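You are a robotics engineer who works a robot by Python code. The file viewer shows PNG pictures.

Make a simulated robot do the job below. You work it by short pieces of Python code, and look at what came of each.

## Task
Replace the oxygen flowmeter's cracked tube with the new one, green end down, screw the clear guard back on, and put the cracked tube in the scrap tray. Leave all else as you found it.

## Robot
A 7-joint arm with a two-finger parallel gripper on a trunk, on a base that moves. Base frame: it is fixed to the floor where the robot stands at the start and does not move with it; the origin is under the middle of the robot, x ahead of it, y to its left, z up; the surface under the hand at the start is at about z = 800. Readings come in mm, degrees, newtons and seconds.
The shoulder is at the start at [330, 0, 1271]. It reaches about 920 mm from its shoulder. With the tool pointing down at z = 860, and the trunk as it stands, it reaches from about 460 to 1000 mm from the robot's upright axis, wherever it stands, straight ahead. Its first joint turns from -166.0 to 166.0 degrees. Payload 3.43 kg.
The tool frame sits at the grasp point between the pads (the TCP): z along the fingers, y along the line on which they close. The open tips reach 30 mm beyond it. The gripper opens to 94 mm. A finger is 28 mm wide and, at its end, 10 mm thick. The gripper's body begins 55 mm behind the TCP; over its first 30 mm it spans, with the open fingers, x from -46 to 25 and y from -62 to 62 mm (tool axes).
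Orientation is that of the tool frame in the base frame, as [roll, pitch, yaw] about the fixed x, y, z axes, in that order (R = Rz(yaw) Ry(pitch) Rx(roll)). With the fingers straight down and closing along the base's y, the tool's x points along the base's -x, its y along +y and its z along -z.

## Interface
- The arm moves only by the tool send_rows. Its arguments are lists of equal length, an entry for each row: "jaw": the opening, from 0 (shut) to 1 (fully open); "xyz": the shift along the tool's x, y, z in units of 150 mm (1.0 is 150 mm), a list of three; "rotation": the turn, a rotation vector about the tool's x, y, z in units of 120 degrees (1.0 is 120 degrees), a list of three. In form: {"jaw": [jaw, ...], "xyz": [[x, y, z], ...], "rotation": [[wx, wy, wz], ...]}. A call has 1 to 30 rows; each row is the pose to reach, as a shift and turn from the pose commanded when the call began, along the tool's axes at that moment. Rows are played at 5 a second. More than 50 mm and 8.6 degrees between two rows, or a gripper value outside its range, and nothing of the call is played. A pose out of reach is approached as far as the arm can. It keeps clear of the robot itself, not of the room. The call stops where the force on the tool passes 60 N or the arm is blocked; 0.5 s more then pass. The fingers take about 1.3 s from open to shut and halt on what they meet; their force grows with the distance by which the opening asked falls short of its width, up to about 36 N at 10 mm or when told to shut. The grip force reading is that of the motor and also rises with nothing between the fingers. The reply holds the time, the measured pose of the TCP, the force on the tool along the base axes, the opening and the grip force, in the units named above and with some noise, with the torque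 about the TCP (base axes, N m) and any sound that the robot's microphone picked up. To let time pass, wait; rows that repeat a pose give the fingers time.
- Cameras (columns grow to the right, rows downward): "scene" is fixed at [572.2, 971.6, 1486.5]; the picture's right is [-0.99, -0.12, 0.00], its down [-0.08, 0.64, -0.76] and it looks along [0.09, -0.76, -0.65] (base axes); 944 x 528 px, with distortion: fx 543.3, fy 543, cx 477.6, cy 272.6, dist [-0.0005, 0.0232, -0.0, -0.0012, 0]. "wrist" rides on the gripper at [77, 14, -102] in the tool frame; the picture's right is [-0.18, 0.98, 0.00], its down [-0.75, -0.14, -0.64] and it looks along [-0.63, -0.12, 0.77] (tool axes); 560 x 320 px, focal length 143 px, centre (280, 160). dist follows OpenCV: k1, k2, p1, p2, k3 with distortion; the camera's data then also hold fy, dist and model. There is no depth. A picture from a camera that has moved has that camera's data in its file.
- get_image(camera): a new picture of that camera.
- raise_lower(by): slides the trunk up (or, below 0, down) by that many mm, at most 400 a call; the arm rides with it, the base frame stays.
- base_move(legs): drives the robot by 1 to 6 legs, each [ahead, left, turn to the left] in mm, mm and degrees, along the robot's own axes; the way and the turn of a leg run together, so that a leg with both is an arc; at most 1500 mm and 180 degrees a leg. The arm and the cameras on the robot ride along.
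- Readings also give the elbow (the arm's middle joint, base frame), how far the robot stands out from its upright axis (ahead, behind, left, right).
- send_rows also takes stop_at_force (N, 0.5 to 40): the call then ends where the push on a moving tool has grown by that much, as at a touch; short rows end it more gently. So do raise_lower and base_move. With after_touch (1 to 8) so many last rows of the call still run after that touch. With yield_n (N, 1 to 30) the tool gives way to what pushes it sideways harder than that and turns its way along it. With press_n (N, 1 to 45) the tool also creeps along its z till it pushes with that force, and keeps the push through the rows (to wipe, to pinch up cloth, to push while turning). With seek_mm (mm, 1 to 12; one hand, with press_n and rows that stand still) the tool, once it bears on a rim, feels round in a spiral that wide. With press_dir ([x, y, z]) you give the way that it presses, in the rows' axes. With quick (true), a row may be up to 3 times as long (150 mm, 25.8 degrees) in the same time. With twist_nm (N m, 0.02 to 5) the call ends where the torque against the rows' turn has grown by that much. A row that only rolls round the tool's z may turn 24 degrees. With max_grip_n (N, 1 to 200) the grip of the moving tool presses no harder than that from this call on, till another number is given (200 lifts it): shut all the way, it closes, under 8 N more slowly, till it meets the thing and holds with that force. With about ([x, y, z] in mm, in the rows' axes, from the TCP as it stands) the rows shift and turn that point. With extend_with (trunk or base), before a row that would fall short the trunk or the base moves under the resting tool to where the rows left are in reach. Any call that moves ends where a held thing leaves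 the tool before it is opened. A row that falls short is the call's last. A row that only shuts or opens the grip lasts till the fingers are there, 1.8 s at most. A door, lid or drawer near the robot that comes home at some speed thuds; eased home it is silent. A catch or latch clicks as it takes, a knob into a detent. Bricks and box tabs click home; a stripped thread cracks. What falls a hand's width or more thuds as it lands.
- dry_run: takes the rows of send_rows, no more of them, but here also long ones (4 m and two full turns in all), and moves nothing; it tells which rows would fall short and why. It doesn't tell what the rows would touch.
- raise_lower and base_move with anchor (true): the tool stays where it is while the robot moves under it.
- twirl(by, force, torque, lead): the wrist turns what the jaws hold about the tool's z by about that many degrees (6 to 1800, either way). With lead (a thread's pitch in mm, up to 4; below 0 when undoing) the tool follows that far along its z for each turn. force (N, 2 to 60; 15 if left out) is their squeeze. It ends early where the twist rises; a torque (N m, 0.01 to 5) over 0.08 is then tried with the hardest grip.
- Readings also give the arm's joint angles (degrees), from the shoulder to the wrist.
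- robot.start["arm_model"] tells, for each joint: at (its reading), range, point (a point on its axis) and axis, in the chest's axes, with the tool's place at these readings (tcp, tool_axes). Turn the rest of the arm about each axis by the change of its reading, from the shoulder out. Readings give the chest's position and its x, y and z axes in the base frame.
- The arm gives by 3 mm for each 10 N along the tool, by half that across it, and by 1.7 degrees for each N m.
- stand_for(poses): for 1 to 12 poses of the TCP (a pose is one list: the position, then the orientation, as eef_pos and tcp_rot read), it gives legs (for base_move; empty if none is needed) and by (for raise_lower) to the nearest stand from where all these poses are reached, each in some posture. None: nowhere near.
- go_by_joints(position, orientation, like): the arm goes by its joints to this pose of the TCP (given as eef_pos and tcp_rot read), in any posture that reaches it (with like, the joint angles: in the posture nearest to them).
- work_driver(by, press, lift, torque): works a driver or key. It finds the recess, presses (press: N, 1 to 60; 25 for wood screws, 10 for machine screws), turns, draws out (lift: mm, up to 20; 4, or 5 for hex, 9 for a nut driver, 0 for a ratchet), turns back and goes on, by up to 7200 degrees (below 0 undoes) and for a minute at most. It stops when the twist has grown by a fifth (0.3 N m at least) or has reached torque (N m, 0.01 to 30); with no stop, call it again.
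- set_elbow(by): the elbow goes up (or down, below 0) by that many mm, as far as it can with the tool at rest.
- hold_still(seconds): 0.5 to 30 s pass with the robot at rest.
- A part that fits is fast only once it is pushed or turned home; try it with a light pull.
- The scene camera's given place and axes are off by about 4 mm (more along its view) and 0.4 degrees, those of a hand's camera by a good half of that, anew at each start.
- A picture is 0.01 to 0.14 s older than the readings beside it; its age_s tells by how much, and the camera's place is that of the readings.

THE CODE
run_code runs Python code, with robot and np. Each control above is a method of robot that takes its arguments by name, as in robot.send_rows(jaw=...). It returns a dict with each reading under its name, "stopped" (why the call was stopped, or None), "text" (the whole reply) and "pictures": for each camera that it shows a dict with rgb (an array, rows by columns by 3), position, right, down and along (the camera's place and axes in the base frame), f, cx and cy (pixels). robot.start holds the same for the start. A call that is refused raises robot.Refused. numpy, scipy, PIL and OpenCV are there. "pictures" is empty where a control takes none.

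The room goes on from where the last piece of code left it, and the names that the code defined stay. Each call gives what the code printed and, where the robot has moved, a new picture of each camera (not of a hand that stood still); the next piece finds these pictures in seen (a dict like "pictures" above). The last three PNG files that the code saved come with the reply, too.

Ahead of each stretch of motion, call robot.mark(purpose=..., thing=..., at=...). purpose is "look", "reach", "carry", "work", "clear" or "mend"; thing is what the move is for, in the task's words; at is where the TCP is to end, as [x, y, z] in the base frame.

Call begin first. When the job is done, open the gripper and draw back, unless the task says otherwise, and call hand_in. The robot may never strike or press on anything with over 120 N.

Request:
begin()

```text
The code runs in /workdir/runs/start0.
time: 0.0
eef_pos: [602.3, 256.0, 1178.7]
tcp_rot: [179.9, 0.0, 179.9]
wrist_force: [0.6, -1.1, -0.5]
torque: [-0.02, 0.03, -0.01]
gripper_width: 94.1
finger_force: 0.1
joint angles: [11.4, 81.8, -62.0, 136.8, 105.5, -115.0, 126.8]
elbow: [700.7, -40.8, 1235.9]
trunk travel left (down, up): [-466.0, 144.0]
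robot x, y, heading: [0.2, -0.7, -0.0]
stands out: [770.0, 450.0, 317.0, 290.0]
chest position: [329.1, 0.8, 1270.5]
chest axes: [[1.0, 0.0, -0.0002], [0.0, 1.0, -0.0001], [0.0002, 0.0001, 1.0]]
at 0 s; pictures: scene, wrist
```

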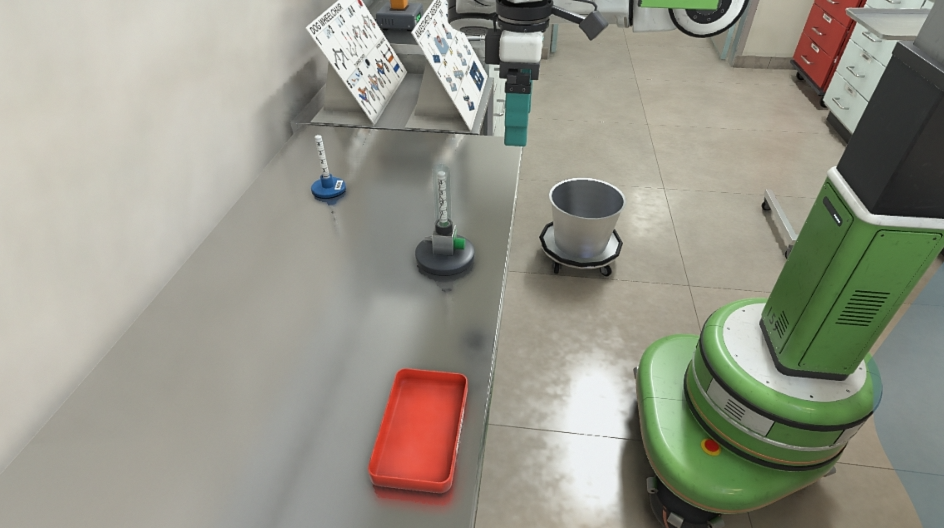

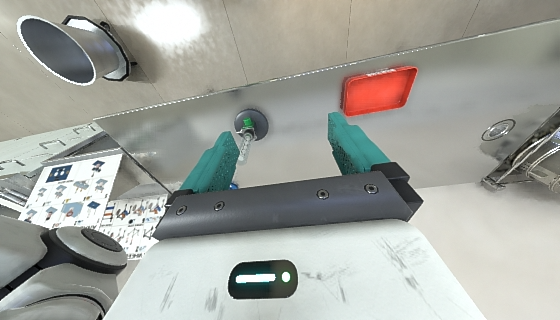

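```python
import numpy as np, cv2
from PIL import Image
s=robot.start
print({k:v for k,v in s.items() if k not in('pictures','text')})
for c,p in s['pictures'].items():
    print(c,{k:v for k,v in p.items() if k!='rgb'})
def crop(p,box,sc,name):
    im=Image.fromarray(p['rgb'] if isinstance(p,dict) else p).crop(box)
    im=im.resize((int(im.width*sc),int(im.height*sc)),Image.LANCZOS); im.save(name)
P=s['pictures']['scene']
crop(P,(400,150,500,290),7,'a.png')
crop(P,(290,120,370,220),9,'b.png')
crop(s['pictures']['wrist'],(200,90,300,200),8,'c.png')
```

```text
{'stopped': None, 'time': 0.0, 'eef_pos': [602.3, 256.0, 1178.7], 'tcp_rot': [179.9, 0.0, 179.9], 'wrist_force': [0.6, -1.1, -0.5], 'torque': [-0.02, 0.03, -0.01], 'gripper_width': 94.1, 'finger_force': 0.1, 'joint angles': [11.4, 81.8, -62.0, 136.8, 105.5, -115.0, 126.8], 'elbow': [700.7, -40.8, 1235.9], 'trunk travel left (down, up)': [-466.0, 144.0], 'robot x, y, heading': [0.2, -0.7, -0.0], 'stands out': [770.0, 450.0, 317.0, 290.0], 'chest position': [329.1, 0.8, 1270.5], 'chest axes': [[1.0, 0.0, -0.0002], [0.0, 1.0, -0.0001], [0.0002, 0.0001, 1.0]], 'arm_model': {'at': [11.41, 81.83, -61.97, 136.84, 105.48, -114.95, 126.8], 'range': [[-164.0, 164.0], [-66.0, 124.0], [-147.0, 147.0], [2.0, 147.0], [-164.0, 164.0], [-115.0, 115.0], [-172.0, 172.0]], 'point': [[-0.3, -0.1, 100.3], [-0.3, -0.1, 0.3], [107.7, -21.9, -15.5], [368.7, -40.8, -34.9], [343.0, 53.9, 18.6], [273.1, 255.0, 113.0], [273.1, 255.0, 43.0]], 'axis': [[0.0002, 0.0001, -1.0], [-0.1979, -0.9802, -0.0001], [0.9703, -0.1959, -0.1419], [0.0297, -0.4855, 0.8737], [-0.5437, 0.7256, 0.4218], [0.8004, 0.5995, 0.0004], [0.0004, 0.0001, -1.0]], 'slides': [False, False, False, False, False, False, False], 'tcp': [273.1, 255.0, -92.0], 'tool_axes': [[-1.0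, -0.0005, -0.0004], [-0.0005, 1.0, 0.0001], [0.0004, 0.0001, -1.0]]}}
scene {'position': array([ 572.2,  971.6, 1486.5]), 'right': array([-0.9929, -0.1187,  0.    ]), 'down': array([-0.0767,  0.6415, -0.7632]), 'along': array([ 0.0906, -0.7579, -0.6461]), 'f': 543.3, 'cx': 477.6, 'cy': 272.6, 'fy': 543.0, 'dist': array([-0.0005,  0.0232, -0.    , -0.0012,  0.    ]), 'model': 'radial', 'age_s': 0.107}
wrist {'position': array([ 526.5,  268.9, 1281.5]), 'right': array([ 1.820e-01,  9.833e-01, -7.000e-04]), 'down': array([ 0.7538, -0.1391,  0.6423]), 'along': array([ 0.6314, -0.1175, -0.7665]), 'f': 142.9, 'cx': 280.0, 'cy': 160.0, 'age_s': 0.017}
at 0 s; pictures: a.png, b.png, c.png
```

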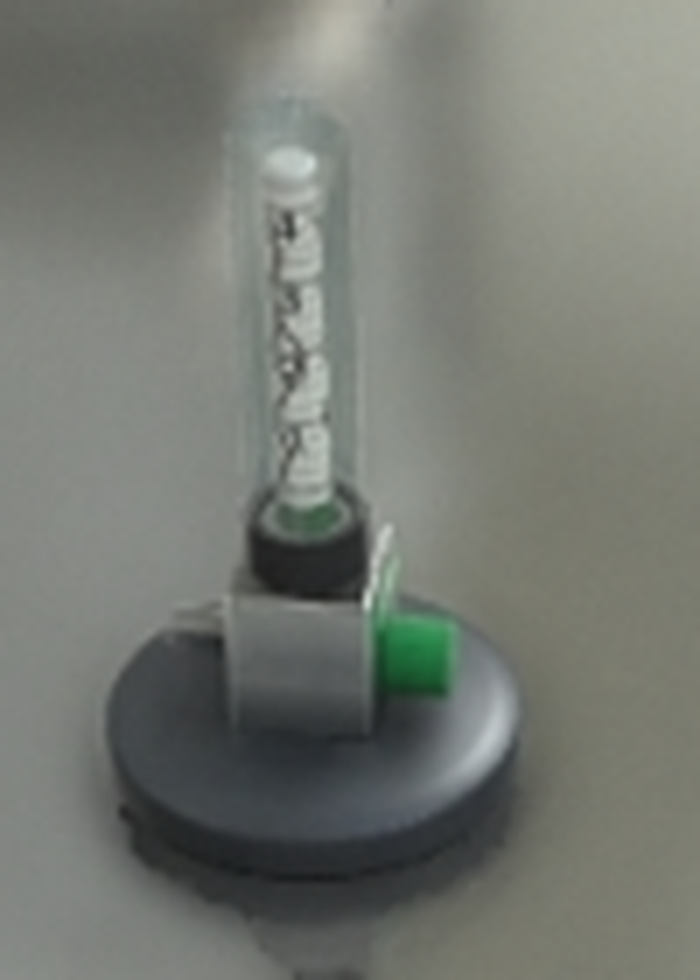

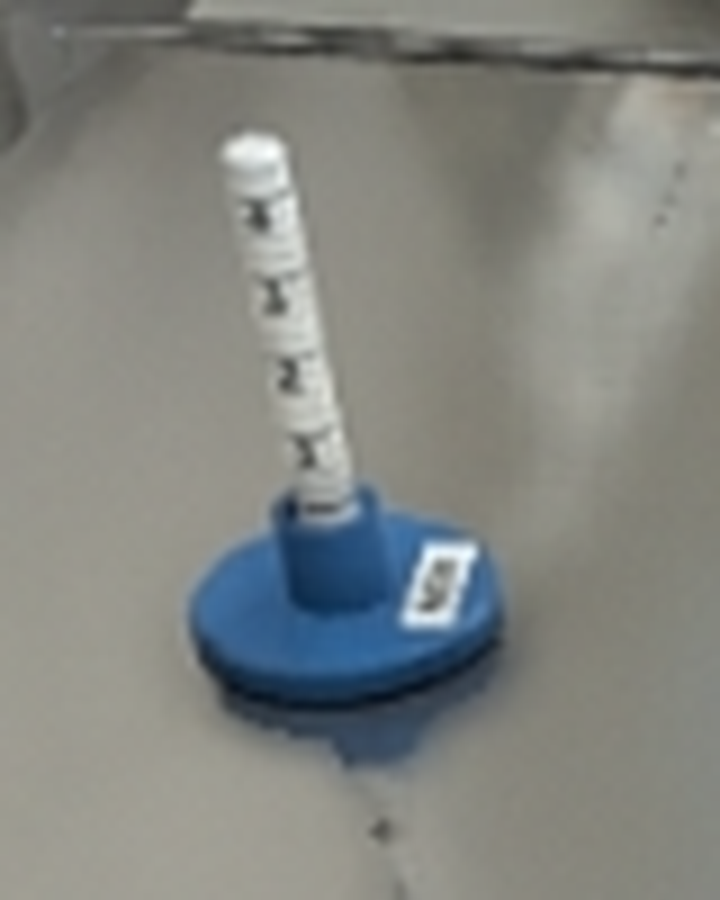

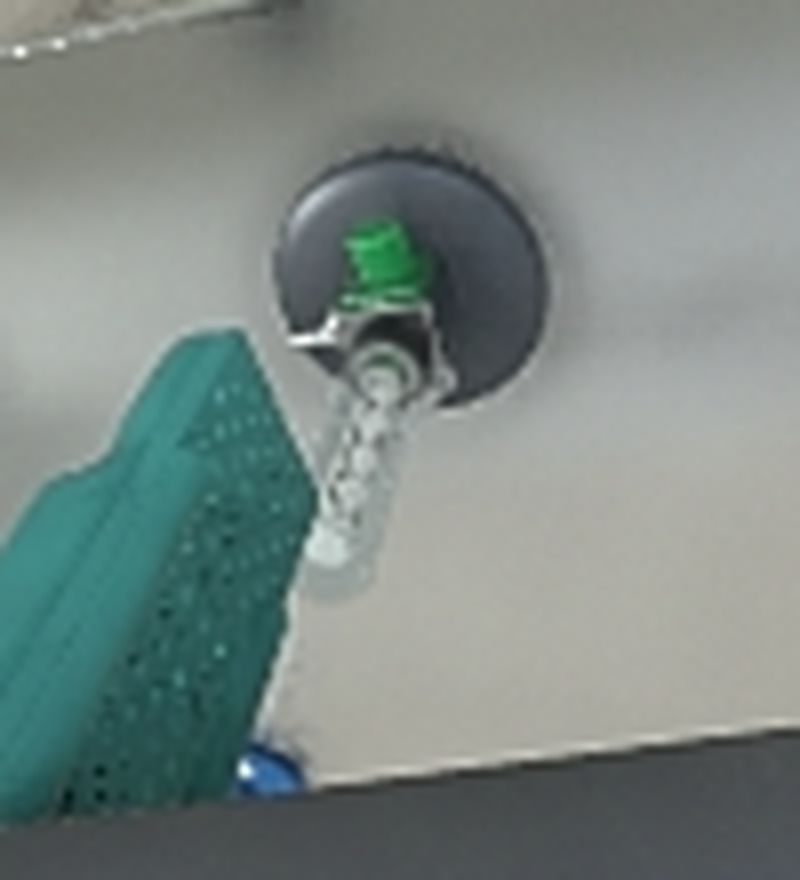

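```python
from scipy.spatial.transform import Rotation as Rot
def getp(cam,n=6):
    ims=[]
    for i in range(n):
        r=robot.get_image(camera=cam); p=r['pictures'][cam]; ims.append(p['rgb'].astype(float))
    p=dict(p); p['rgb']=np.mean(ims,0).round().astype(np.uint8); p['fl']=np.mean(ims,0); return p
def ray(p,u,v):
    K=np.array([[p['f'],0,p['cx']],[0,p.get('fy',p['f']),p['cy']],[0,0,1.]])
    d=np.array(p.get('dist',np.zeros(5)),float)
    x,y=cv2.undistortPoints(np.array([[[u,v]]],float),K,d)[0,0]
    r=np.array(p['along'])+x*np.array(p['right'])+y*np.array(p['down'])
    return np.array(p['position'],float),r/np.linalg.norm(r)
def onz(p,u,v,z):
    o,r=ray(p,u,v); return o+r*(z-o[2])/r[2]
def proj(p,X):
    X=np.atleast_2d(np.array(X,float))-p['position']
    c=np.stack([X@p['right'],X@p['down'],X@p['along']],1)
    K=np.array([[p['f'],0,p['cx']],[0,p.get('fy',p['f']),p['cy']],[0,0,1.]])
    d=np.array(p.get('dist',np.zeros(5)),float)
    return cv2.projectPoints(c,np.zeros(3),np.zeros(3),K,d)[0][:,0]
def tri(*rs):
    A=np.zeros((3,3));b=np.zeros(3)
    for o,r in rs:
        M=np.eye(3)-np.outer(r,r);A+=M;b+=M@o
    X=np.linalg.solve(A,b)
    return X,[np.linalg.norm(np.cross(X-o,r)) for o,r in rs]
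np.set_printoptions(precision=2,suppress=True)
S0=getp('scene',10);W0=getp('wrist',10)
crop(S0,(400,150,500,290),8,'a.png')
crop(W0,(0,0,560,320),3,'c.png')
crop(S0,(350,350,490,510),6,'b.png')
print('tubetop',tri(ray(S0,400+292/7,150+163/7),ray(W0,200+325/8,90+548/8)))
print('collar top',tri(ray(S0,400+308/7,150+517/7),ray(W0,200+383/8,90+372/8)))
print('base top',tri(ray(S0,400+315/7,150+715/7),ray(W0,200+410/8,90+283/8)))
print('knob',tri(ray(S0,400+452/7,150+657/7),ray(W0,200+375/8,90+235/8)))
for z in (800,808):
  print('new base',onz(S0,290+345/9,120+598/9,z))
print('tray',[onz(S0,u,v,820) for u,v in [(399,369),(468,374),(450,491),(368,480)]])
print('tray',tri(ray(S0,399,369),ray(W0,343,116)),tri(ray(S0,467,375),ray(W0,344,78)),tri(ray(S0,449,487),ray(W0,417,67)))
print('edge',[onz(S0,u,v,800) for u,v in [(520,160),(500,330),(476,520)]],[onz(W0,u,v,800) for u,v in [(93,119),(300,76),(500,32)]])
```

```text
tubetop (array([739.01, 125.19, 993.11]), [np.float64(1.1443671987050983), np.float64(1.1443671987050148)])
collar top (array([739.43, 124.5 , 881.65]), [np.float64(0.8982482012080908), np.float64(0.8982482012079266)])
base top (array([738.29, 124.75, 811.04]), [np.float64(1.3876419300735992), np.float64(1.3876419300735112)])
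knob (array([700.2 , 126.48, 838.43]), [np.float64(1.2820641247024873), np.float64(1.2820641247024693)])
new base [1062.72 -109.62  800.  ]
new base [1057.    -97.02  808.  ]
tray [array([760.26, 436.98, 820.  ]), array([651.46, 434.06, 820.  ]), array([649.13, 626.03, 820.  ]), array([757.93, 623.67, 820.  ])]
tray (array([757.37, 439.75, 822.11]), [np.float64(2.2577254420600554), np.float64(2.2577254420600217)]) (array([647.52, 434.03, 815.37]), [np.float64(5.78600164498962), np.float64(5.786001644989685)]) (array([649.63, 622.87, 823.42]), [np.float64(1.2339269806138646), np.float64(1.2339269806138204)])
edge [array([ 612.94, -295.28,  800.  ]), array([611.43, 315.15, 800.  ]), array([612.53, 649.9 , 800.  ])] [array([ 616.2, -422.7,  800. ]), array([616.46, 311.78, 800.  ]), array([611.26, 814.23, 800.  ])]
at 0 s; pictures: a.png, c.png, b.png
```

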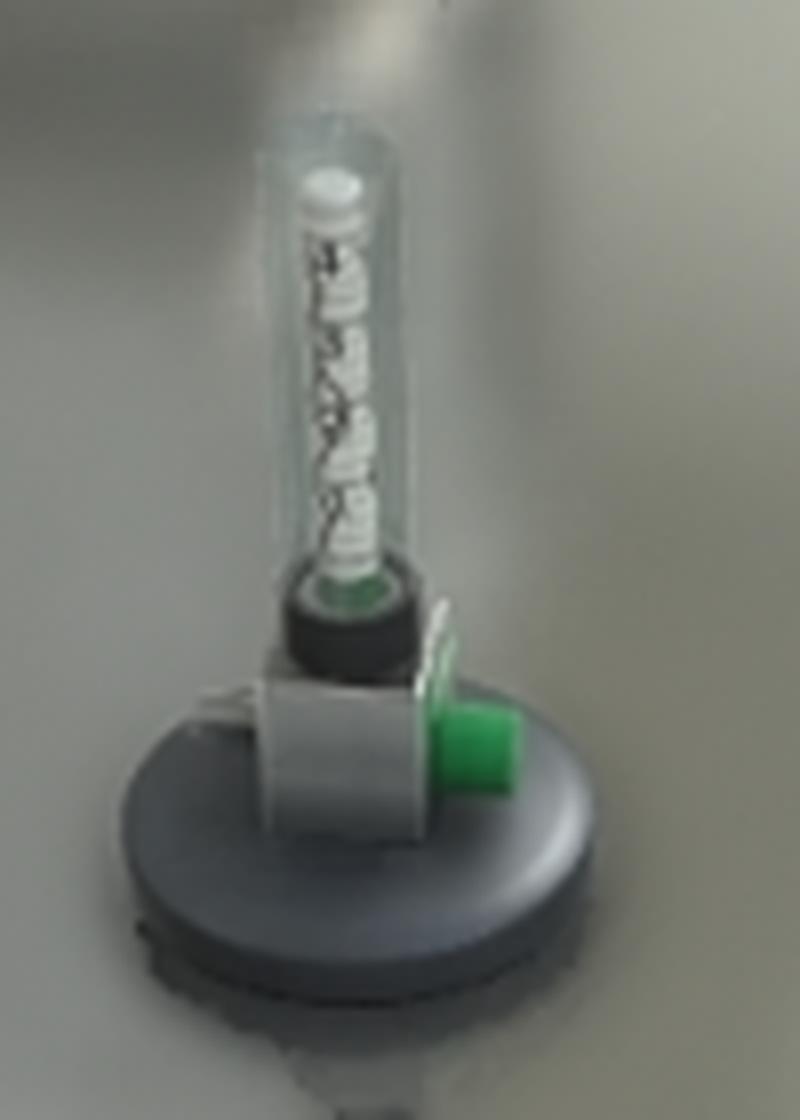

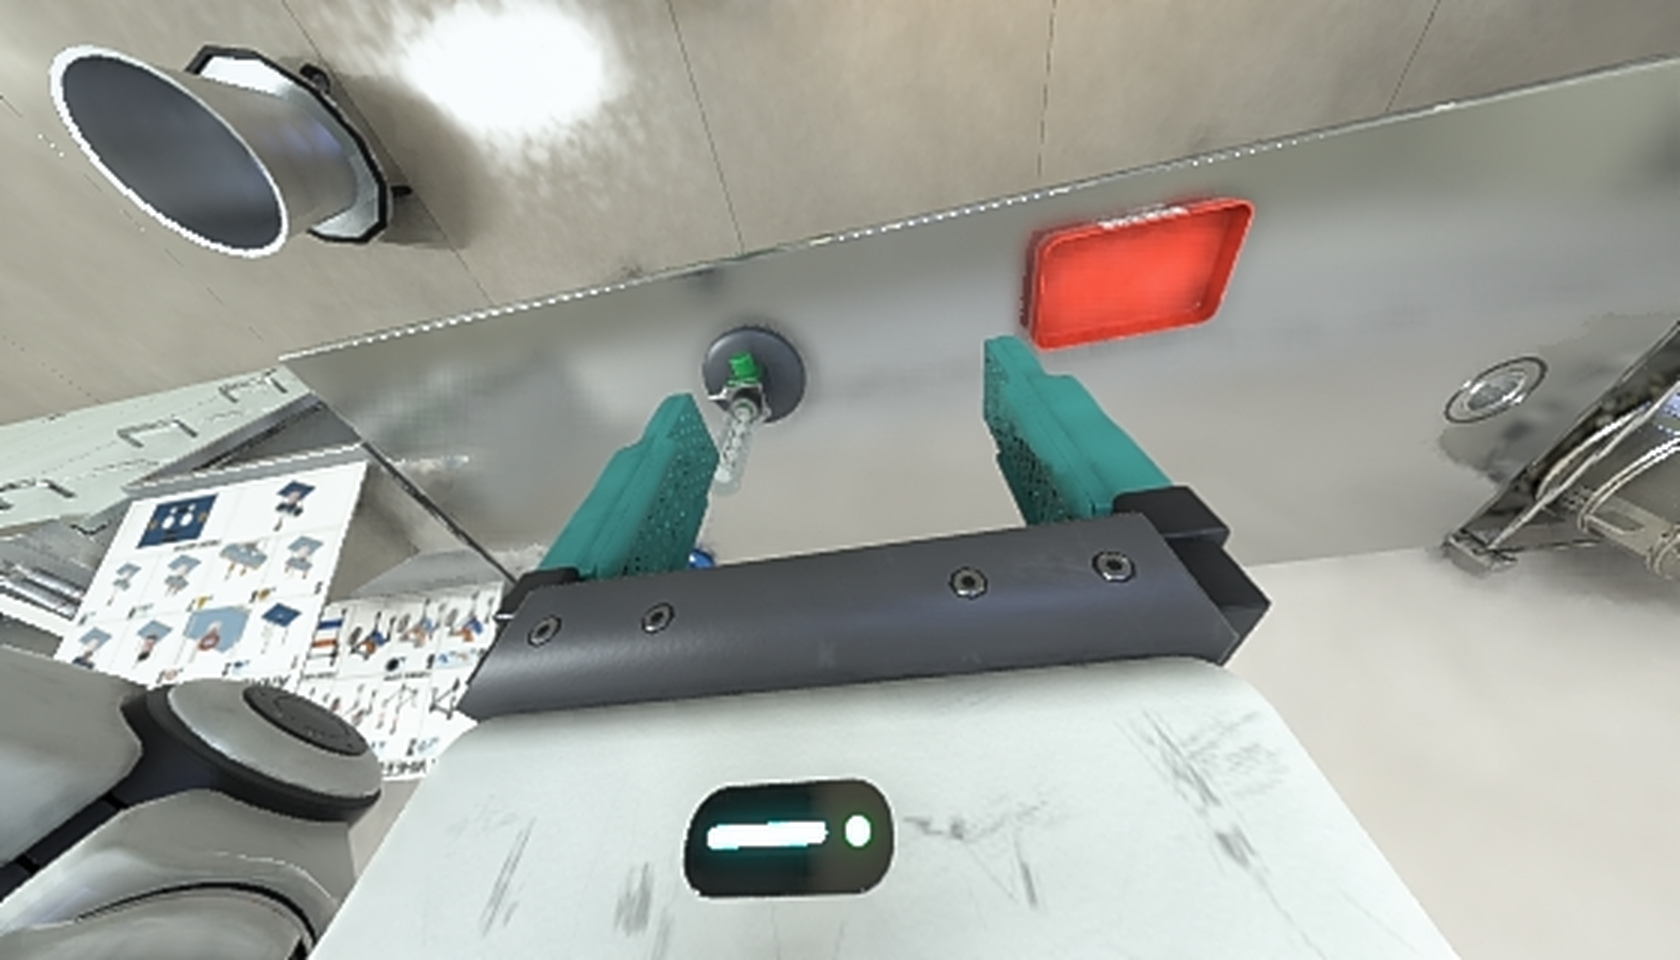

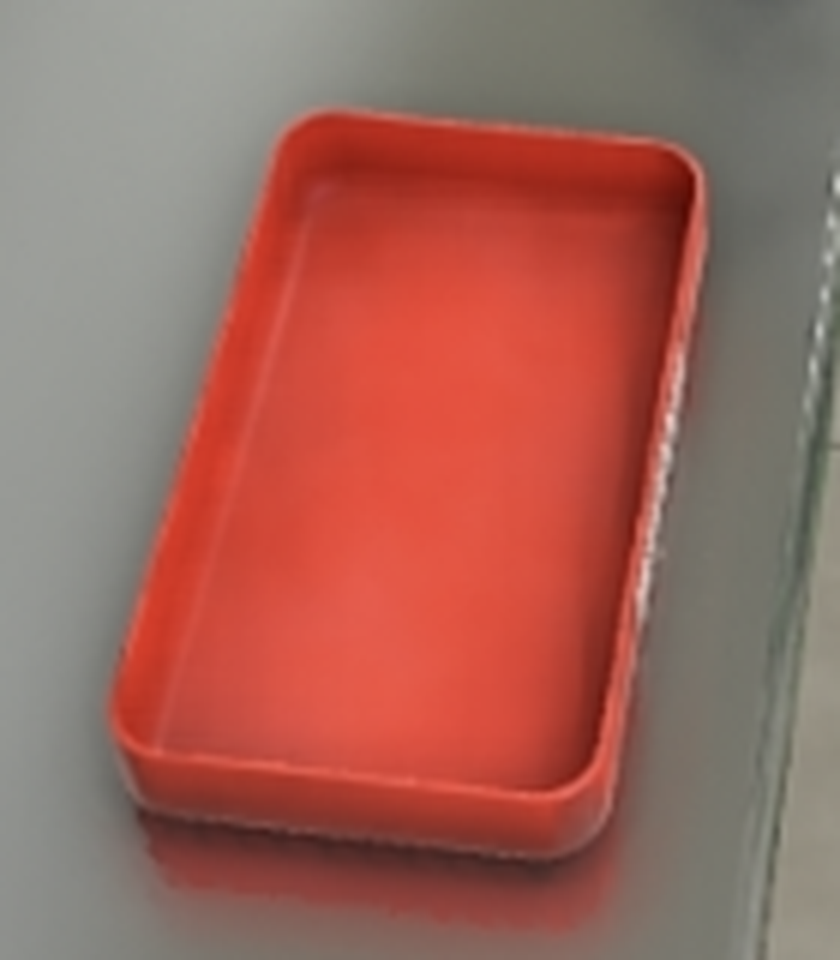

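```python
def zon(p,u,v,xy):
    o,r=ray(p,u,v); t=((np.array(xy)-o[:2])@r[:2])/(r[:2]@r[:2]); return o+r*t
F=(739,125)
for n,(u,v) in dict(guardtop=(328,150),tubetop=(332,187),collartop=(352,588),collarbot=(354,642),basetop=(358,815),basebot=(360,858)).items():
    print(n,zon(S0,400+u/8,150+v/8,F))
N=onz(S0,290+345/9,120+598/9,808)
for n,(u,v) in dict(top=(253,152),cuptop=(326,508),cupbot=(338,585)).items():
    print(n,zon(S0,290+u/9,120+v/9,N[:2]))
D=[180,0,180]
print(robot.stand_for(poses=[[739,125,990]+D,[739,125,1145]+D,[1057,-97,915]+D,[1057,-97,1030]+D,[704,530,850]+D,[830,20,925]+D])['text'])
class St: pass
st=St(); st.p=np.array(s['eef_pos']); st.R=Rot.from_euler('xyz',s['tcp_rot'],degrees=True); st.jaw=1.0
RD=Rot.from_euler('xyz',D,degrees=True)
def torows(poses,p0=None,R0=None):
    p0=st.p if p0 is None else p0; R0=st.R if R0 is None else R0
    return dict(jaw=[float(j) for p,R,j in poses],xyz=[(R0.inv().apply(np.array(p,float)-p0)/150).tolist() for p,R,j in poses],rotation=[((R0.inv()*R).as_rotvec(degrees=True)/120).tolist() for p,R,j in poses])
print(robot.dry_run(**torows([([739,125,1060],RD,1),([739,125,990],RD,1),([739,125,1145],RD,1),([830,20,1145],RD,1),([830,20,925],RD,1),([1057,-97,1000],RD,1),([1057,-97,915],RD,1)]))['text'])
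```

```text
guardtop [ 739.16  125.03 1001.25]
tubetop [738.69 124.94 991.85]
collartop [738.61 124.92 882.2 ]
collarbot [738.76 124.95 866.21]
basetop [739.85 125.17 812.84]
basebot [739.89 125.18 799.01]
top [1057.    -97.02  935.33]
cuptop [1057.11  -96.97  835.1 ]
cupbot [1057.99  -96.57  812.15]
legs: [[225.0, 0.0, 0.0]]
by: 0.0
would fall short: row 6, 7 (row 6: the arm is stretched; short by 24.0 mm and 0.0 degrees; no clear posture reaches the last pose from here; it does with the base 100.0 mm ahead and 0.0 to the left; it does with the tool turned by [0.0, -30.0, 0.0] degrees about the base axes; with extend_with the robot looks for a place from which the rows are in reach)
at 0 s; pictures: scene, wrist
```

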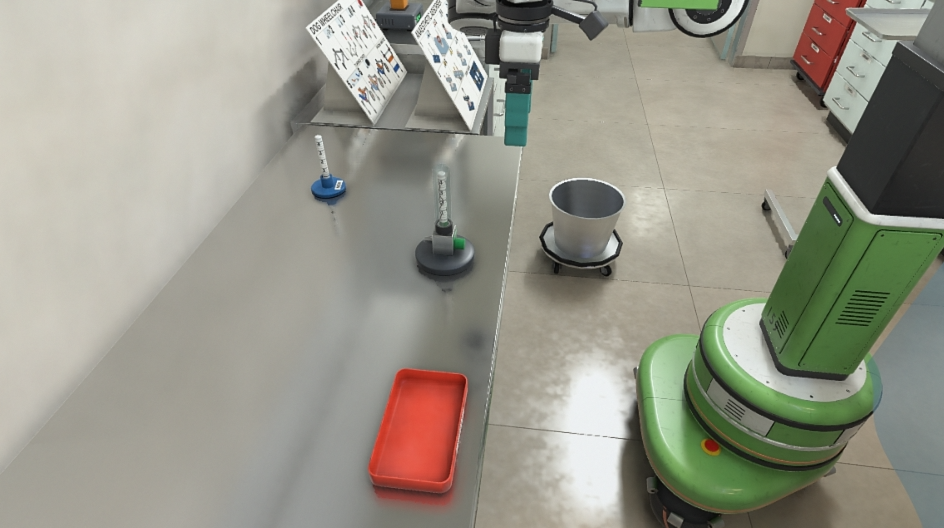

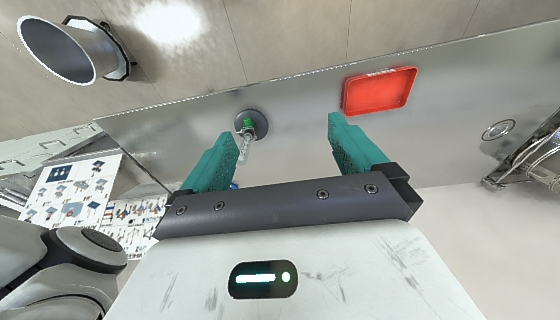

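```python
from scipy.optimize import least_squares
AM=s['arm_model']; q0=np.array(AM['at']); PT=np.array(AM['point']); AX=np.array(AM['axis']); AX/=np.linalg.norm(AX,axis=1)[:,None]; RG=np.array(AM['range'])
def fk(q,allp=False):
    R=np.eye(3);t=np.zeros(3);pts=[]
    for i in range(7):
        pts.append(R@PT[i]+t)
        Ri=Rot.from_rotvec(AX[i]*np.radians(q[i]-q0[i])).as_matrix()
        t=t+R@(PT[i]-Ri@PT[i]); R=R@Ri
    p=R@np.array(AM['tcp'])+t; Rt=R@np.array(AM['tool_axes']).T
    return (p,Rt,pts) if allp else (p,Rt)
def ik(p,R,qi,ch,w=0.02):
    def f(q):
        a,b=fk(q); return np.r_[a+ch-np.array(p),5*Rot.from_matrix(b@R.as_matrix().T).as_rotvec(degrees=True),w*(q-qi)]
    r=least_squares(f,np.clip(qi,RG[:,0]+.01,RG[:,1]-.01),bounds=(RG[:,0],RG[:,1]))
    return r.x,np.linalg.norm(r.fun[:6])
print([onz(S0,636,380,z) for z in (100,200,300)],[onz(S0,645,455,z) for z in (100,200,300)],onz(S0,647,490,100))
for bx in (0,100,130,160):
    ch=np.array([329.1+bx,0.8,1270.5]); q=q0.copy(); print('bx',bx)
    for p in ([739,125,1060],[739,125,985],[739,125,1135],[830,20,1135],[830,20,920],[704,530,850],[1057,-97,960],[1057,-97,915],[739,125,1010]):
        q,e=ik(p,RD,q,ch); print(p,q.round(0),round(e,1),(fk(q,1)[2][3]+ch).round(0))
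```

```text
[array([ 199.41, -186.15,  100.  ]), array([ 226.29, -102.65,  200.  ]), array([253.18, -19.15, 300.  ])] [array([201.48,  81.95, 100.  ]), array([228.22, 146.11, 200.  ]), array([254.96, 210.28, 300.  ])] [208.22 187.24 100.  ]
bx 0
[739, 125, 1060] [  38.   73.  -80.  130.   82. -108.   89.] 0.0 [ 633. -187. 1166.]
[739, 125, 985] [  40.   67.  -91.  128.   71. -103.   86.] 0.0 [ 615. -190. 1126.]
[739, 125, 1135] [  36.   81.  -72.  129.   95. -110.   92.] 0.0 [ 648. -187. 1225.]
[830, 20, 1135] [  44.   82.  -72.  113.   89. -110.   68.] 0.0 [ 620. -229. 1229.]
[830, 20, 920] [ 47.  66. -94. 109.  66. -94.  62.] 0.0 [ 586. -222. 1119.]
[704, 530, 850] [-31.  67. -88.  57.  70. -79.  90.] 0.0 [ 603.  209. 1128.]
[1057, -97, 960] [ 13.  82. -94.  23.  90. -79.  10.] 20.4 [ 694.  -48. 1217.]
[1057, -97, 915] [ 14.  79. -96.  23.  90. -74.  10.] 26.8 [ 691.  -48. 1195.]
[739, 125, 1010] [ 39.  85. -97. 129.  82. -87.  90.] 0.0 [ 639. -204. 1236.]
bx 100
[739, 125, 1060] [  40.   67.  -80.  147.   85. -115.  104.] 2.8 [ 717. -189. 1129.]
[739, 125, 985] [  45.   62.  -96.  145.   69. -110.   98.] 0.0 [ 687. -201. 1092.]
[739, 125, 1135] [  38.   80.  -69.  146.  102. -110.  109.] 0.0 [ 740. -197. 1218.]
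[830, 20, 1135] [  51.   78.  -69.  134.   96. -114.   82.] 0.0 [ 685. -262. 1205.]
[830, 20, 920] [  58.   64. -102.  129.   62.  -97.   72.] 0.0 [ 634. -261. 1102.]
[704, 530, 850] [-28.  63. -90.  77.  64. -84. 107.] 0.0 [ 704.  190. 1105.]
[1057, -97, 960] [ 40.  75. -86.  75.  75. -89.  35.] 0.0 [ 729. -200. 1178.]
[1057, -97, 915] [ 39.  72. -89.  71.  72. -86.  33.] 0.0 [ 728. -191. 1157.]
[739, 125, 1010] [  43.   71.  -94.  147.   76. -103.  102.] 0.0 [ 710. -211. 1148.]
bx 130
[739, 125, 1060] [  38.   67.  -80.  147.   89. -115.  108.] 25.4 [ 754. -181. 1133.]
[739, 125, 985] [  44.   57.  -96.  147.   68. -115.  100.] 14.0 [ 706. -186. 1064.]
[739, 125, 1135] [ 43. 124. -87. 147. 114. -64.  99.] 15.6 [ 709. -180. 1480.]
[830, 20, 1135] [ 59. 120. -91. 139. 110. -67.  76.] 0.0 [ 658. -254. 1456.]
[830, 20, 920] [  51.   94. -122.  135.   69.  -65.   87.] 0.0 [ 717. -268. 1275.]
[704, 530, 850] [ -30.   77. -109.   83.   78.  -70.  117.] 0.0 [ 752.  210. 1173.]
[1057, -97, 960] [  44.   89. -106.   85.   91.  -74.   41.] 0.0 [ 752. -229. 1257.]
[1057, -97, 915] [  42.   86. -109.   82.   88.  -71.   41.] 0.0 [ 755. -222. 1230.]
[739, 125, 1010] [  41.   60.  -90.  147.   75. -115.  103.] 20.0 [ 725. -184. 1087.]
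bx 160
[739, 125, 1060] [  30.  124. -108.  147.  103.  -53.  105.] 46.4 [ 778. -127. 1469.]
[739, 125, 985] [  42.   57.  -97.  147.   69. -115.  103.] 36.0 [ 741. -178. 1063.]
[739, 125, 1135] [  32.   77.  -63.  147.  111. -115.  118.] 38.5 [ 816. -165. 1206.]
[830, 20, 1135] [  54.   76.  -67.  145.  101. -115.   90.] 0.0 [ 728. -275. 1194.]
[830, 20, 920] [  64.   64. -109.  139.   59.  -98.   78.] 0.0 [ 665. -280. 1100.]
[704, 530, 850] [-29.  62. -92.  85.  62. -86. 116.] 0.0 [ 757.  193. 1097.]
[1057, -97, 960] [ 50.  75. -91.  93.  75. -90.  43.] 0.0 [ 748. -249. 1173.]
[1057, -97, 915] [ 49.  72. -94.  90.  71. -87.  42.] 0.0 [ 746. -241. 1151.]
[739, 125, 1010] [  39.   60.  -91.  147.   77. -115.  106.] 42.2 [ 762. -175. 1087.]
at 0 s; pictures: none, as the robot has not moved
```

```python
def Rz(a): return Rot.from_euler('z',a,degrees=True)
def Ry(a): return Rot.from_euler('y',a,degrees=True)
def Rx(a): return Rot.from_euler('x',a,degrees=True)
from scipy.spatial.transform import Slerp
def sim(seq,ch,q):
    p,R=fk(q); p=p+ch; R=Rot.from_matrix(R)
    for n,p1,R1 in seq:
        sl=Slerp([0,1],Rot.concatenate([R,R1])); em=0
        for t in np.linspace(0,1,7)[1:]:
            q,e=ik(p+(np.array(p1)-p)*t,sl(t),q,ch); em=max(em,e)
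        p=np.array(p1,float);R=R1
        print('  ',n,q.round(0),round(em,1),(fk(q,1)[2][3]+ch).round(0))
for b in ((65,0),(65,-40)):
  for yaw,t1 in ((-75,-45),(80,60)):
    Rg=Rz(yaw)*RD*Ry(t1); Rt=Rz(yaw)*RD*Ry(t1-np.sign(t1)*90)
    print(b,yaw,t1,Rg.apply([0,0,1]),Rt.apply([0,0,1]),Rt.apply([1,0,0]))
    sim([('above',[739,125,1060],RD),('grip',[739,125,982],RD),('up',[739,125,1130],RD),('side',[860,200,1100],RD),('down',[860,200,918],RD),('up',[860,200,1000],RD),('old',[739,135,985],Rg),('tray',[704,480,840],Rt),('new',[1057,-97,1000],RD),('new',[1057,-97,925],RD),('ins',[739,125,990],RD)],np.array([329.1+b[0],b[1],1270.5]),q0.copy())
```

```text
(65, 0) -75 -45 [ 0.18 -0.68 -0.71] [-0.18  0.68 -0.71] [-0.18  0.68  0.71]
   above [  39.   67.  -79.  142.   83. -114.   99.] 0.0 [ 685. -189. 1135.]
   grip [  43.   61.  -93.  139.   68. -109.   93.] 0.0 [ 656. -195. 1092.]
   up [  36.   75.  -68.  140.   98. -115.  103.] 0.0 [ 707. -186. 1191.]
   side [  22.   77.  -74.  113.   84. -110.   87.] 0.0 [ 744. -106. 1197.]
   down [ 25.  63. -92. 107.  64. -96.  81.] 0.0 [ 709. -108. 1104.]
   up [  25.   69.  -84.  112.   72. -103.   84.] 0.0 [ 726. -111. 1143.]
   old [  18.   86. -110.  122.   78. -115.  172.] 79.9 [ 757.  -78. 1234.]
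   tray [  3.  33. -77.  97.  53. -62. 152.] 62.3 [604.  26. 964.]
   new [ 33.  78. -80.  63.  75. -93.  29.] 0.0 [ 720. -166. 1199.]
   new [ 31.  73. -83.  57.  72. -86.  26.] 0.0 [ 719. -149. 1165.]
   ins [  43.   61.  -91.  140.   69. -111.   93.] 0.0 [ 657. -192. 1089.]
(65, 0) 80 60 [-0.15 -0.85 -0.5 ] [ 0.09  0.49 -0.87] [-0.15 -0.85 -0.5 ]
   above [  39.   67.  -79.  142.   83. -114.   99.] 0.0 [ 685. -189. 1135.]
   grip [  43.   61.  -93.  139.   68. -109.   93.] 0.0 [ 656. -195. 1092.]
   up [  36.   75.  -68.  140.   98. -115.  103.] 0.0 [ 707. -186. 1191.]
   side [  22.   77.  -74.  113.   84. -110.   87.] 0.0 [ 744. -106. 1197.]
   down [ 25.  63. -92. 107.  64. -96.  81.] 0.0 [ 709. -108. 1104.]
   up [  25.   69.  -84.  112.   72. -103.   84.] 0.0 [ 726. -111. 1143.]
   old [   2.   94. -120.  109.  111. -115.   27.] 0.0 [ 766.   23. 1277.]
   tray [  -2.   63. -110.  101.   39.  -53.   40.] 0.0 [ 716.   46. 1088.]
   new [ 33.  86. -95.  63.  89. -84.  30.] 0.0 [ 723. -173. 1241.]
   new [ 31.  80. -98.  58.  85. -78.  28.] 0.0 [ 725. -156. 1201.]
   ins [  42.   81. -101.  140.   76.  -90.   99.] 0.0 [ 691. -216. 1205.]
(65, -40) -75 -45 [ 0.18 -0.68 -0.71] [-0.18  0.68 -0.71] [-0.18  0.68  0.71]
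   above [  32.   68.  -79.  139.   83. -113.  103.] 0.0 [ 707. -194. 1139.]
   grip [  36.   62.  -92.  136.   69. -108.   97.] 0.0 [ 681. -202. 1096.]
   up [  29.   76.  -68.  138.   96. -115.  107.] 0.0 [ 727. -188. 1192.]
   side [  17.   77.  -74.  109.   83. -109.   89.] 0.0 [ 753. -110. 1200.]
   down [ 19.  64. -90. 103.  64. -96.  83.] 0.0 [ 721. -114. 1108.]
   up [  19.   70.  -83.  108.   72. -102.   86.] 0.0 [ 737. -116. 1146.]
   old [   9.   87. -110.  115.   82. -115.  172.] 83.6 [ 764.  -66. 1237.]
   tray [ -7.  35. -71.  90.  53. -60. 153.] 66.0 [611.  23. 975.]
   new [ 30.  76. -78.  65.  73. -94.  33.] 0.0 [ 726. -190. 1191.]
   new [ 28.  71. -81.  59.  70. -87.  30.] 0.0 [ 723. -174. 1157.]
   ins [  35.   58.  -88.  137.   68. -114.   96.] 0.0 [ 673. -191. 1075.]
(65, -40) 80 60 [-0.15 -0.85 -0.5 ] [ 0.09  0.49 -0.87] [-0.15 -0.85 -0.5 ]
   above [  32.   68.  -79.  139.   83. -113.  103.] 0.0 [ 707. -194. 1139.]
   grip [  36.   62.  -92.  136.   69. -108.   97.] 0.0 [ 681. -202. 1096.]
   up [  29.   76.  -68.  138.   96. -115.  107.] 0.0 [ 727. -188. 1192.]
   side [  17.   77.  -74.  109.   83. -109.   89.] 0.0 [ 753. -110. 1200.]
   down [ 19.  64. -90. 103.  64. -96.  83.] 0.0 [ 721. -114. 1108.]
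   up [  19.   70.  -83.  108.   72. -102.   86.] 0.0 [ 737. -116. 1146.]
   old [  -5.   94. -119.  103.  113. -115.   27.] 0.0 [ 761.   22. 1276.]
   tray [  -9.   65. -109.   94.   43.  -50.   41.] 0.0 [ 714.   49. 1102.]
   new [ 31.  86. -96.  65.  89. -83.  35.] 0.0 [ 730. -199. 1244.]
   new [ 29.  80. -99.  60.  86. -78.  32.] 0.0 [ 732. -183. 1203.]
   ins [  35.   82. -101.  137.   77.  -88.  103.] 0.0 [ 716. -218. 1213.]
at 0 s; pictures: none, as the robot has not moved
```

```python
from scipy.interpolate import PchipInterpolator, CubicSpline
def show(r):
    print({k:r[k] for k in ('stopped','time','eef_pos','tcp_rot','wrist_force','torque','gripper_width','finger_force','joint angles') if k in r})
    ex={k:v for k,v in r.items() if k not in s and k not in('text','pictures')}
    if ex: print(ex)
def sync(r):
    st.p=np.array(r['eef_pos'],float); st.R=Rot.from_euler('xyz',r['tcp_rot'],degrees=True)
def send(poses,**kw):
    global last
    r=robot.send_rows(**torows(poses),**kw); last=r
    st.jaw=poses[-1][2]
    if r['stopped']: sync(r)
    else: st.p=np.array(poses[-1][0],float); st.R=poses[-1][1]
    show(r); return r
def path(pts,R1=None,jaw=None,v=36,w=7,rad=40,rspan=(0,1),jspan=(0,1),nmin=3):
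    # polyline with rounded corners, eased in and out
    P=[st.p]+[np.array(p,float) for p in pts]; R1=st.R if R1 is None else R1; jaw=st.jaw if jaw is None else jaw
    C=[P[0]]
    for i in range(1,len(P)-1):
        a,b,c=P[i-1],P[i],P[i+1]; la,lc=np.linalg.norm(a-b),np.linalg.norm(c-b)
        rr=rad[i-1] if isinstance(rad,(list,tuple)) else rad
        A=b+(a-b)/la*min(rr,la/2); B=b+(c-b)/lc*min(rr,lc/2)
        C+=[(1-t)**2*A+2*t*(1-t)*b+t*t*B for t in np.linspace(0,1,15)]
    C.append(P[-1]); C=np.array(C); L=np.r_[0,np.cumsum(np.linalg.norm(np.diff(C,axis=0),axis=1)+1e-9)]
    ang=np.degrees((st.R.inv()*R1).magnitude()); sl=Slerp([0,1],Rot.concatenate([st.R,R1]))
    sp=lambda u,ab: float(np.clip((u-ab[0])/(ab[1]-ab[0]),0,1))
    U=np.linspace(0,1,401); cost=np.r_[0,np.cumsum([max(L[-1]/400/v,(sp(U[i+1],rspan)-sp(U[i],rspan))*ang/w) for i in range(400)])]
    n=nmin
    while True:
        vel=np.minimum(1,np.minimum(np.arange(1,n+1),np.arange(n,0,-1))/3.)
        if vel.sum()>=cost[-1]: break
        n+=1
    us=np.interp(np.cumsum(vel)/vel.sum()*cost[-1],cost,U)
    return [(np.array([np.interp(u*L[-1],L,C[:,k]) for k in range(3)]),sl(sp(u,rspan)),st.jaw+(jaw-st.jaw)*sp(u,jspan)) for u in us]
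robot.mark(purpose='reach',thing='clear guard',at=[739,125,982])
r=robot.base_move(legs=[[65,0,0]]); print(r['text']); sync(r)
r=send(path([[730,135,1100],[739,125,1050]],RD,jaw=0.7))
W1=getp('wrist');S1=getp('scene')
crop(W1,(180,60,380,220),5,'a.png');crop(S1,(380,60,520,290),5,'b.png')
```

```text
time: 1.4
eef_pos: [668.7, 254.6, 1178.6]
tcp_rot: [179.9, 0.0, 179.9]
wrist_force: [0.6, 0.6, 0.3]
torque: [0.01, -0.02, 0.01]
gripper_width: 94.1
finger_force: 0.1
joint angles: [11.4, 81.8, -62.0, 136.8, 105.5, -114.9, 126.8]
elbow: [765.5, -41.6, 1235.8]
trunk travel left (down, up): [-466.0, 144.0]
robot x, y, heading: [65.1, 2.3, -0.3]
stands out: [770.0, 450.0, 317.0, 290.0]
chest position: [395.2, -0.5, 1270.1]
chest axes: [[1.0, -0.0001, -0.0002], [0.0001, 1.0, -0.0001], [0.0002, 0.0001, 1.0]]
{'stopped': None, 'time': 3.5, 'eef_pos': [739.9, 125.2, 1050.8], 'tcp_rot': [-179.8, -0.1, -179.8], 'wrist_force': [0.1, -0.2, -0.4], 'torque': [0.0, 0.0, 0.03], 'gripper_width': 67.1, 'finger_force': 0.1, 'joint angles': [41.1, 85.1, -90.7, 141.5, 86.6, -93.5, 100.2]}
{"joints allow a turn about the tool's z of": [70.0, -270.0]}
at 3 s; pictures: scene, wrist, a.png, b.png
```

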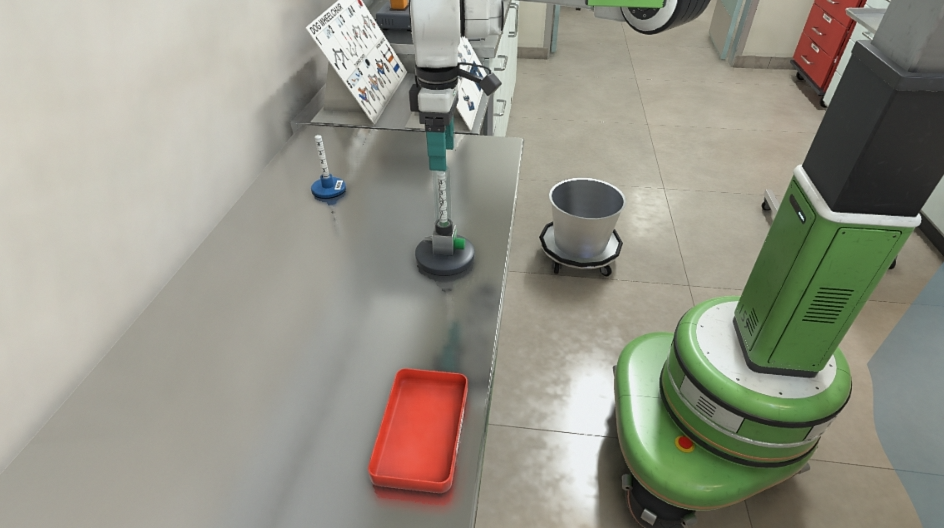

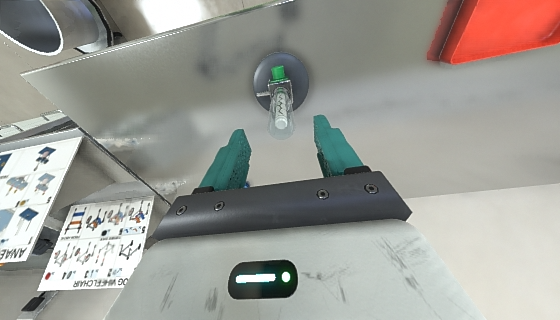

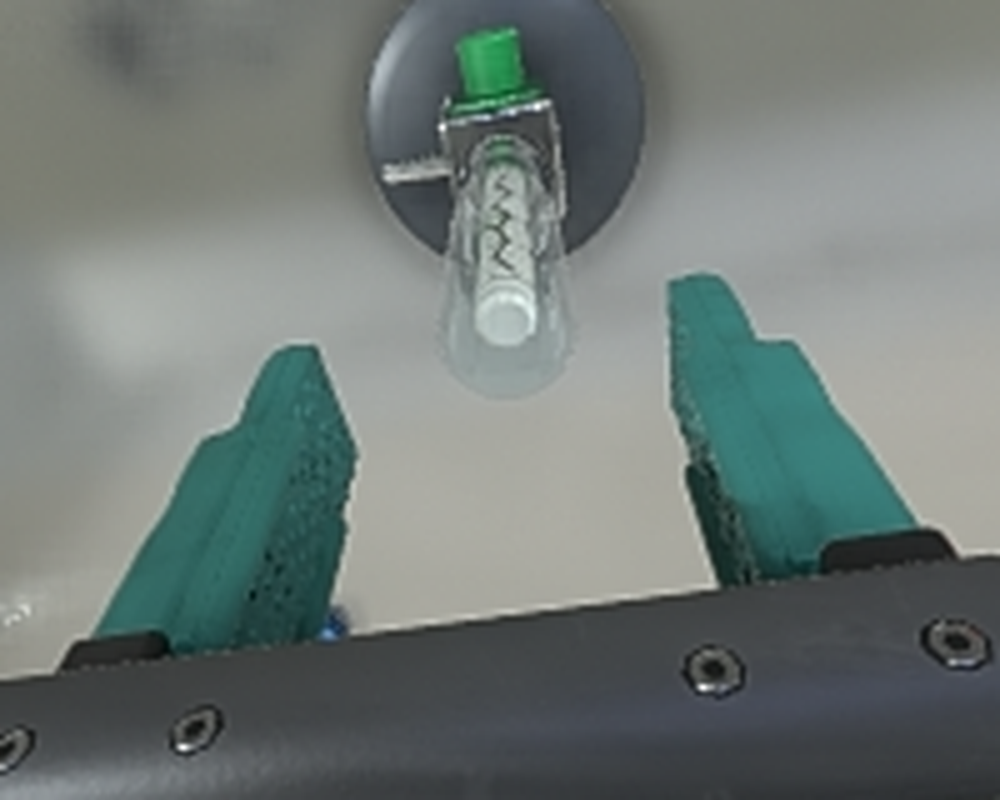

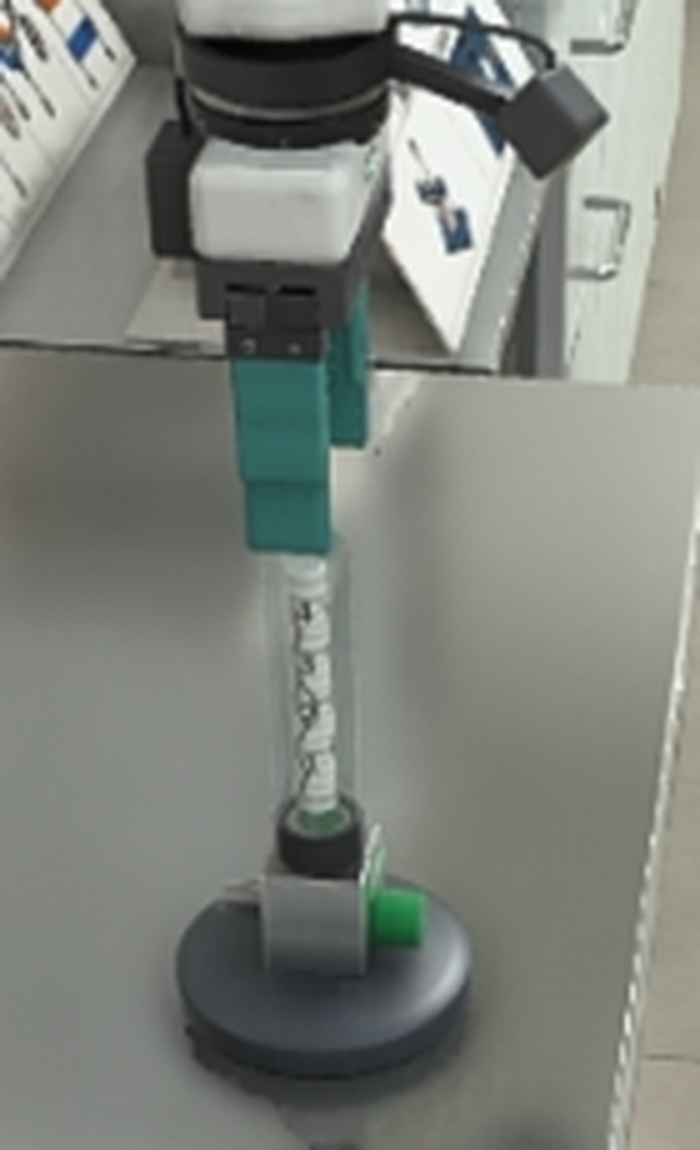

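```python
from PIL import ImageDraw
def getp(cam,n=8):
    ims=[];acc={k:[] for k in('position','right','down','along')};ep=[];er=[]
    for i in range(n):
        r=robot.get_image(camera=cam); p=r['pictures'][cam]; ims.append(p['rgb'].astype(float))
        for k in acc: acc[k].append(p[k])
        if 'eef_pos' in r: ep.append(r['eef_pos']); er.append(r['tcp_rot'])
    p=dict(p); p['rgb']=np.mean(ims,0).round().astype(np.uint8); p['fl']=np.mean(ims,0)
    for k in acc: p[k]=np.mean(acc[k],0)
    if ep: p['tcp']=np.mean(ep,0); p['R']=Rot.from_euler('xyz',er,degrees=True).mean()
    return p
def circ(c,r,R=None):
    t=np.linspace(0,2*np.pi,49); a=np.stack([r*np.cos(t),r*np.sin(t),0*t],1)
    return np.array(c)+(a if R is None else R.apply(a))
def over(p,box,sc,name,lines,off=(0,0)):
    im=Image.fromarray(p['rgb']).crop(box); im=im.resize((int(im.width*sc),int(im.height*sc)),Image.BICUBIC); d=ImageDraw.Draw(im)
    for l in lines:
        uv=(proj(p,l)+off-box[:2])*sc; d.line([tuple(x) for x in uv],fill=(255,0,0),width=1)
    im.save(name)
def fingers(p,R,w):
    out=[]
    for sg in(1,-1):
        out.append(p+R.apply([[14,sg*w/2,30],[-14,sg*w/2,30],[-14,sg*(w/2+10),30],[14,sg*(w/2+10),30],[14,sg*w/2,30],[14,sg*w/2,-20]]))
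        out.append(p+R.apply([[14,sg*(w/2+10),5],[14,sg*(w/2+10),30],[-14,sg*(w/2+10),30],[-14,sg*(w/2+10),5]]))
    return out
r=robot.get_image(camera='wrist'); print(r.keys(), r['text'])
W1=getp('wrist'); print({k:v for k,v in W1.items() if k not in('rgb','fl')})
tp=np.array(last['eef_pos']);tR=Rot.from_euler('xyz',last['tcp_rot'],degrees=True)
print(tri(ray(S0,400+332/8,150+187/8),ray(W1,180+505/5,60+319/5)))
print(tri(ray(S0,400+358/8,150+815/8),ray(W1,180+506/5,60+118/5)))
L=fingers(tp,tR,67.1)+[circ([739,125,992],7),circ([739,125,1003],15),circ([739,125,813],60),circ([739,125,882],16.5)]
over(W1,(225,45,345,175),8,'a.png',L); over(S1,(405,125,485,285),7,'b.png',L)
```

```text
dict_keys(['stopped', 'text', 'taken', 'pictures']) taken
{'position': array([ 661.5,  140.3, 1153.5]), 'right': array([ 0.18,  0.98, -0.  ]), 'down': array([ 0.76, -0.14,  0.64]), 'along': array([ 0.63, -0.12, -0.77]), 'f': 142.9, 'cx': 280.0, 'cy': 160.0, 'age_s': 0.025}
(array([737.89, 126.97, 992.83]), [np.float64(0.44490531886717916), np.float64(0.4449053188670579)])
(array([734.93, 129.28, 815.39]), [np.float64(4.165065423473498), np.float64(4.165065423473258)])
at 3 s; pictures: a.png, b.png
```

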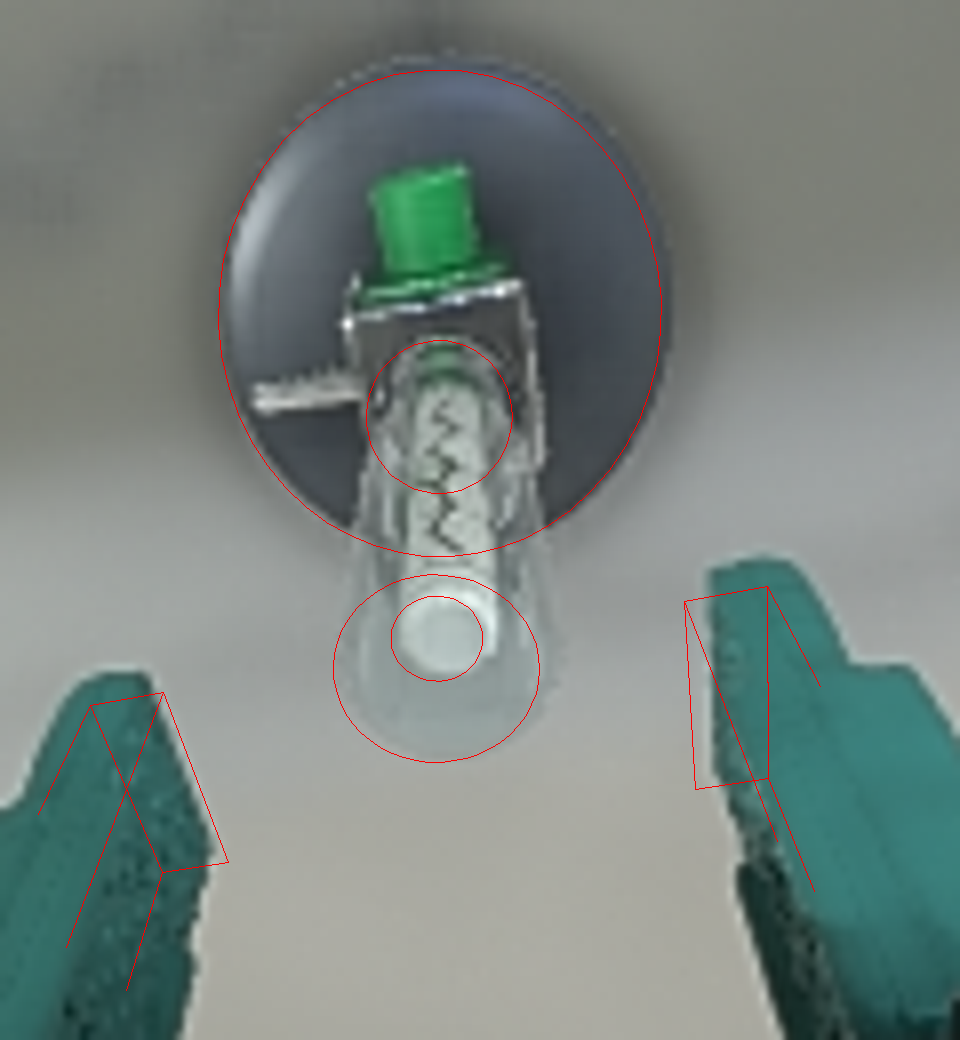

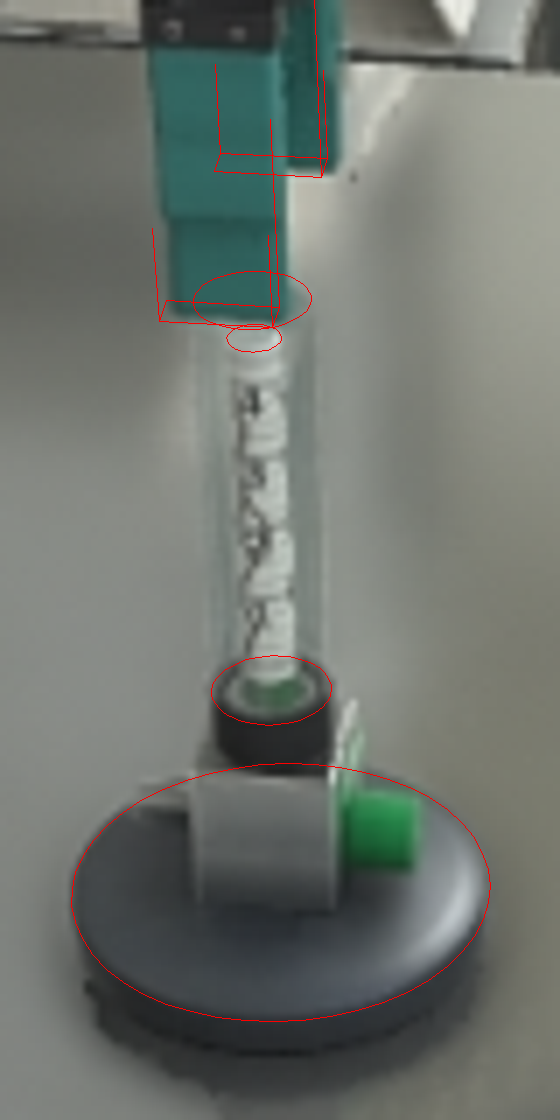

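```python
robot.mark(purpose='reach',thing='clear guard',at=[740.7,125.7,985])
r=send(path([[740.7,125.7,985]],RD,jaw=0.48,v=25))
W2=getp('wrist');S2=getp('scene'); r2=r
tp=np.array(last['eef_pos']);tR=Rot.from_euler('xyz',last['tcp_rot'],degrees=True)
print(tR.inv().apply(W2['position']-tp))
L=fingers(tp,tR,r['gripper_width'])
crop(W2,(215,60,345,200),7,'a.png'); over(S2,(405,145,485,285),8,'b.png',L)
```

```text
{'stopped': None, 'time': 5.1, 'eef_pos': [740.2, 126.5, 984.3], 'tcp_rot': [-179.7, 0.1, -179.9], 'wrist_force': [0.0, 0.1, 0.3], 'torque': [0.03, -0.02, 0.0], 'gripper_width': 44.4, 'finger_force': 0.0, 'joint angles': [41.3, 79.7, -101.7, 139.3, 74.3, -90.5, 98.9]}
{"joints allow a turn about the tool's z of": [80.0, -270.0]}
[  75.7    14.2  -102.41]
at 5 s; pictures: scene, wrist, a.png, b.png
```

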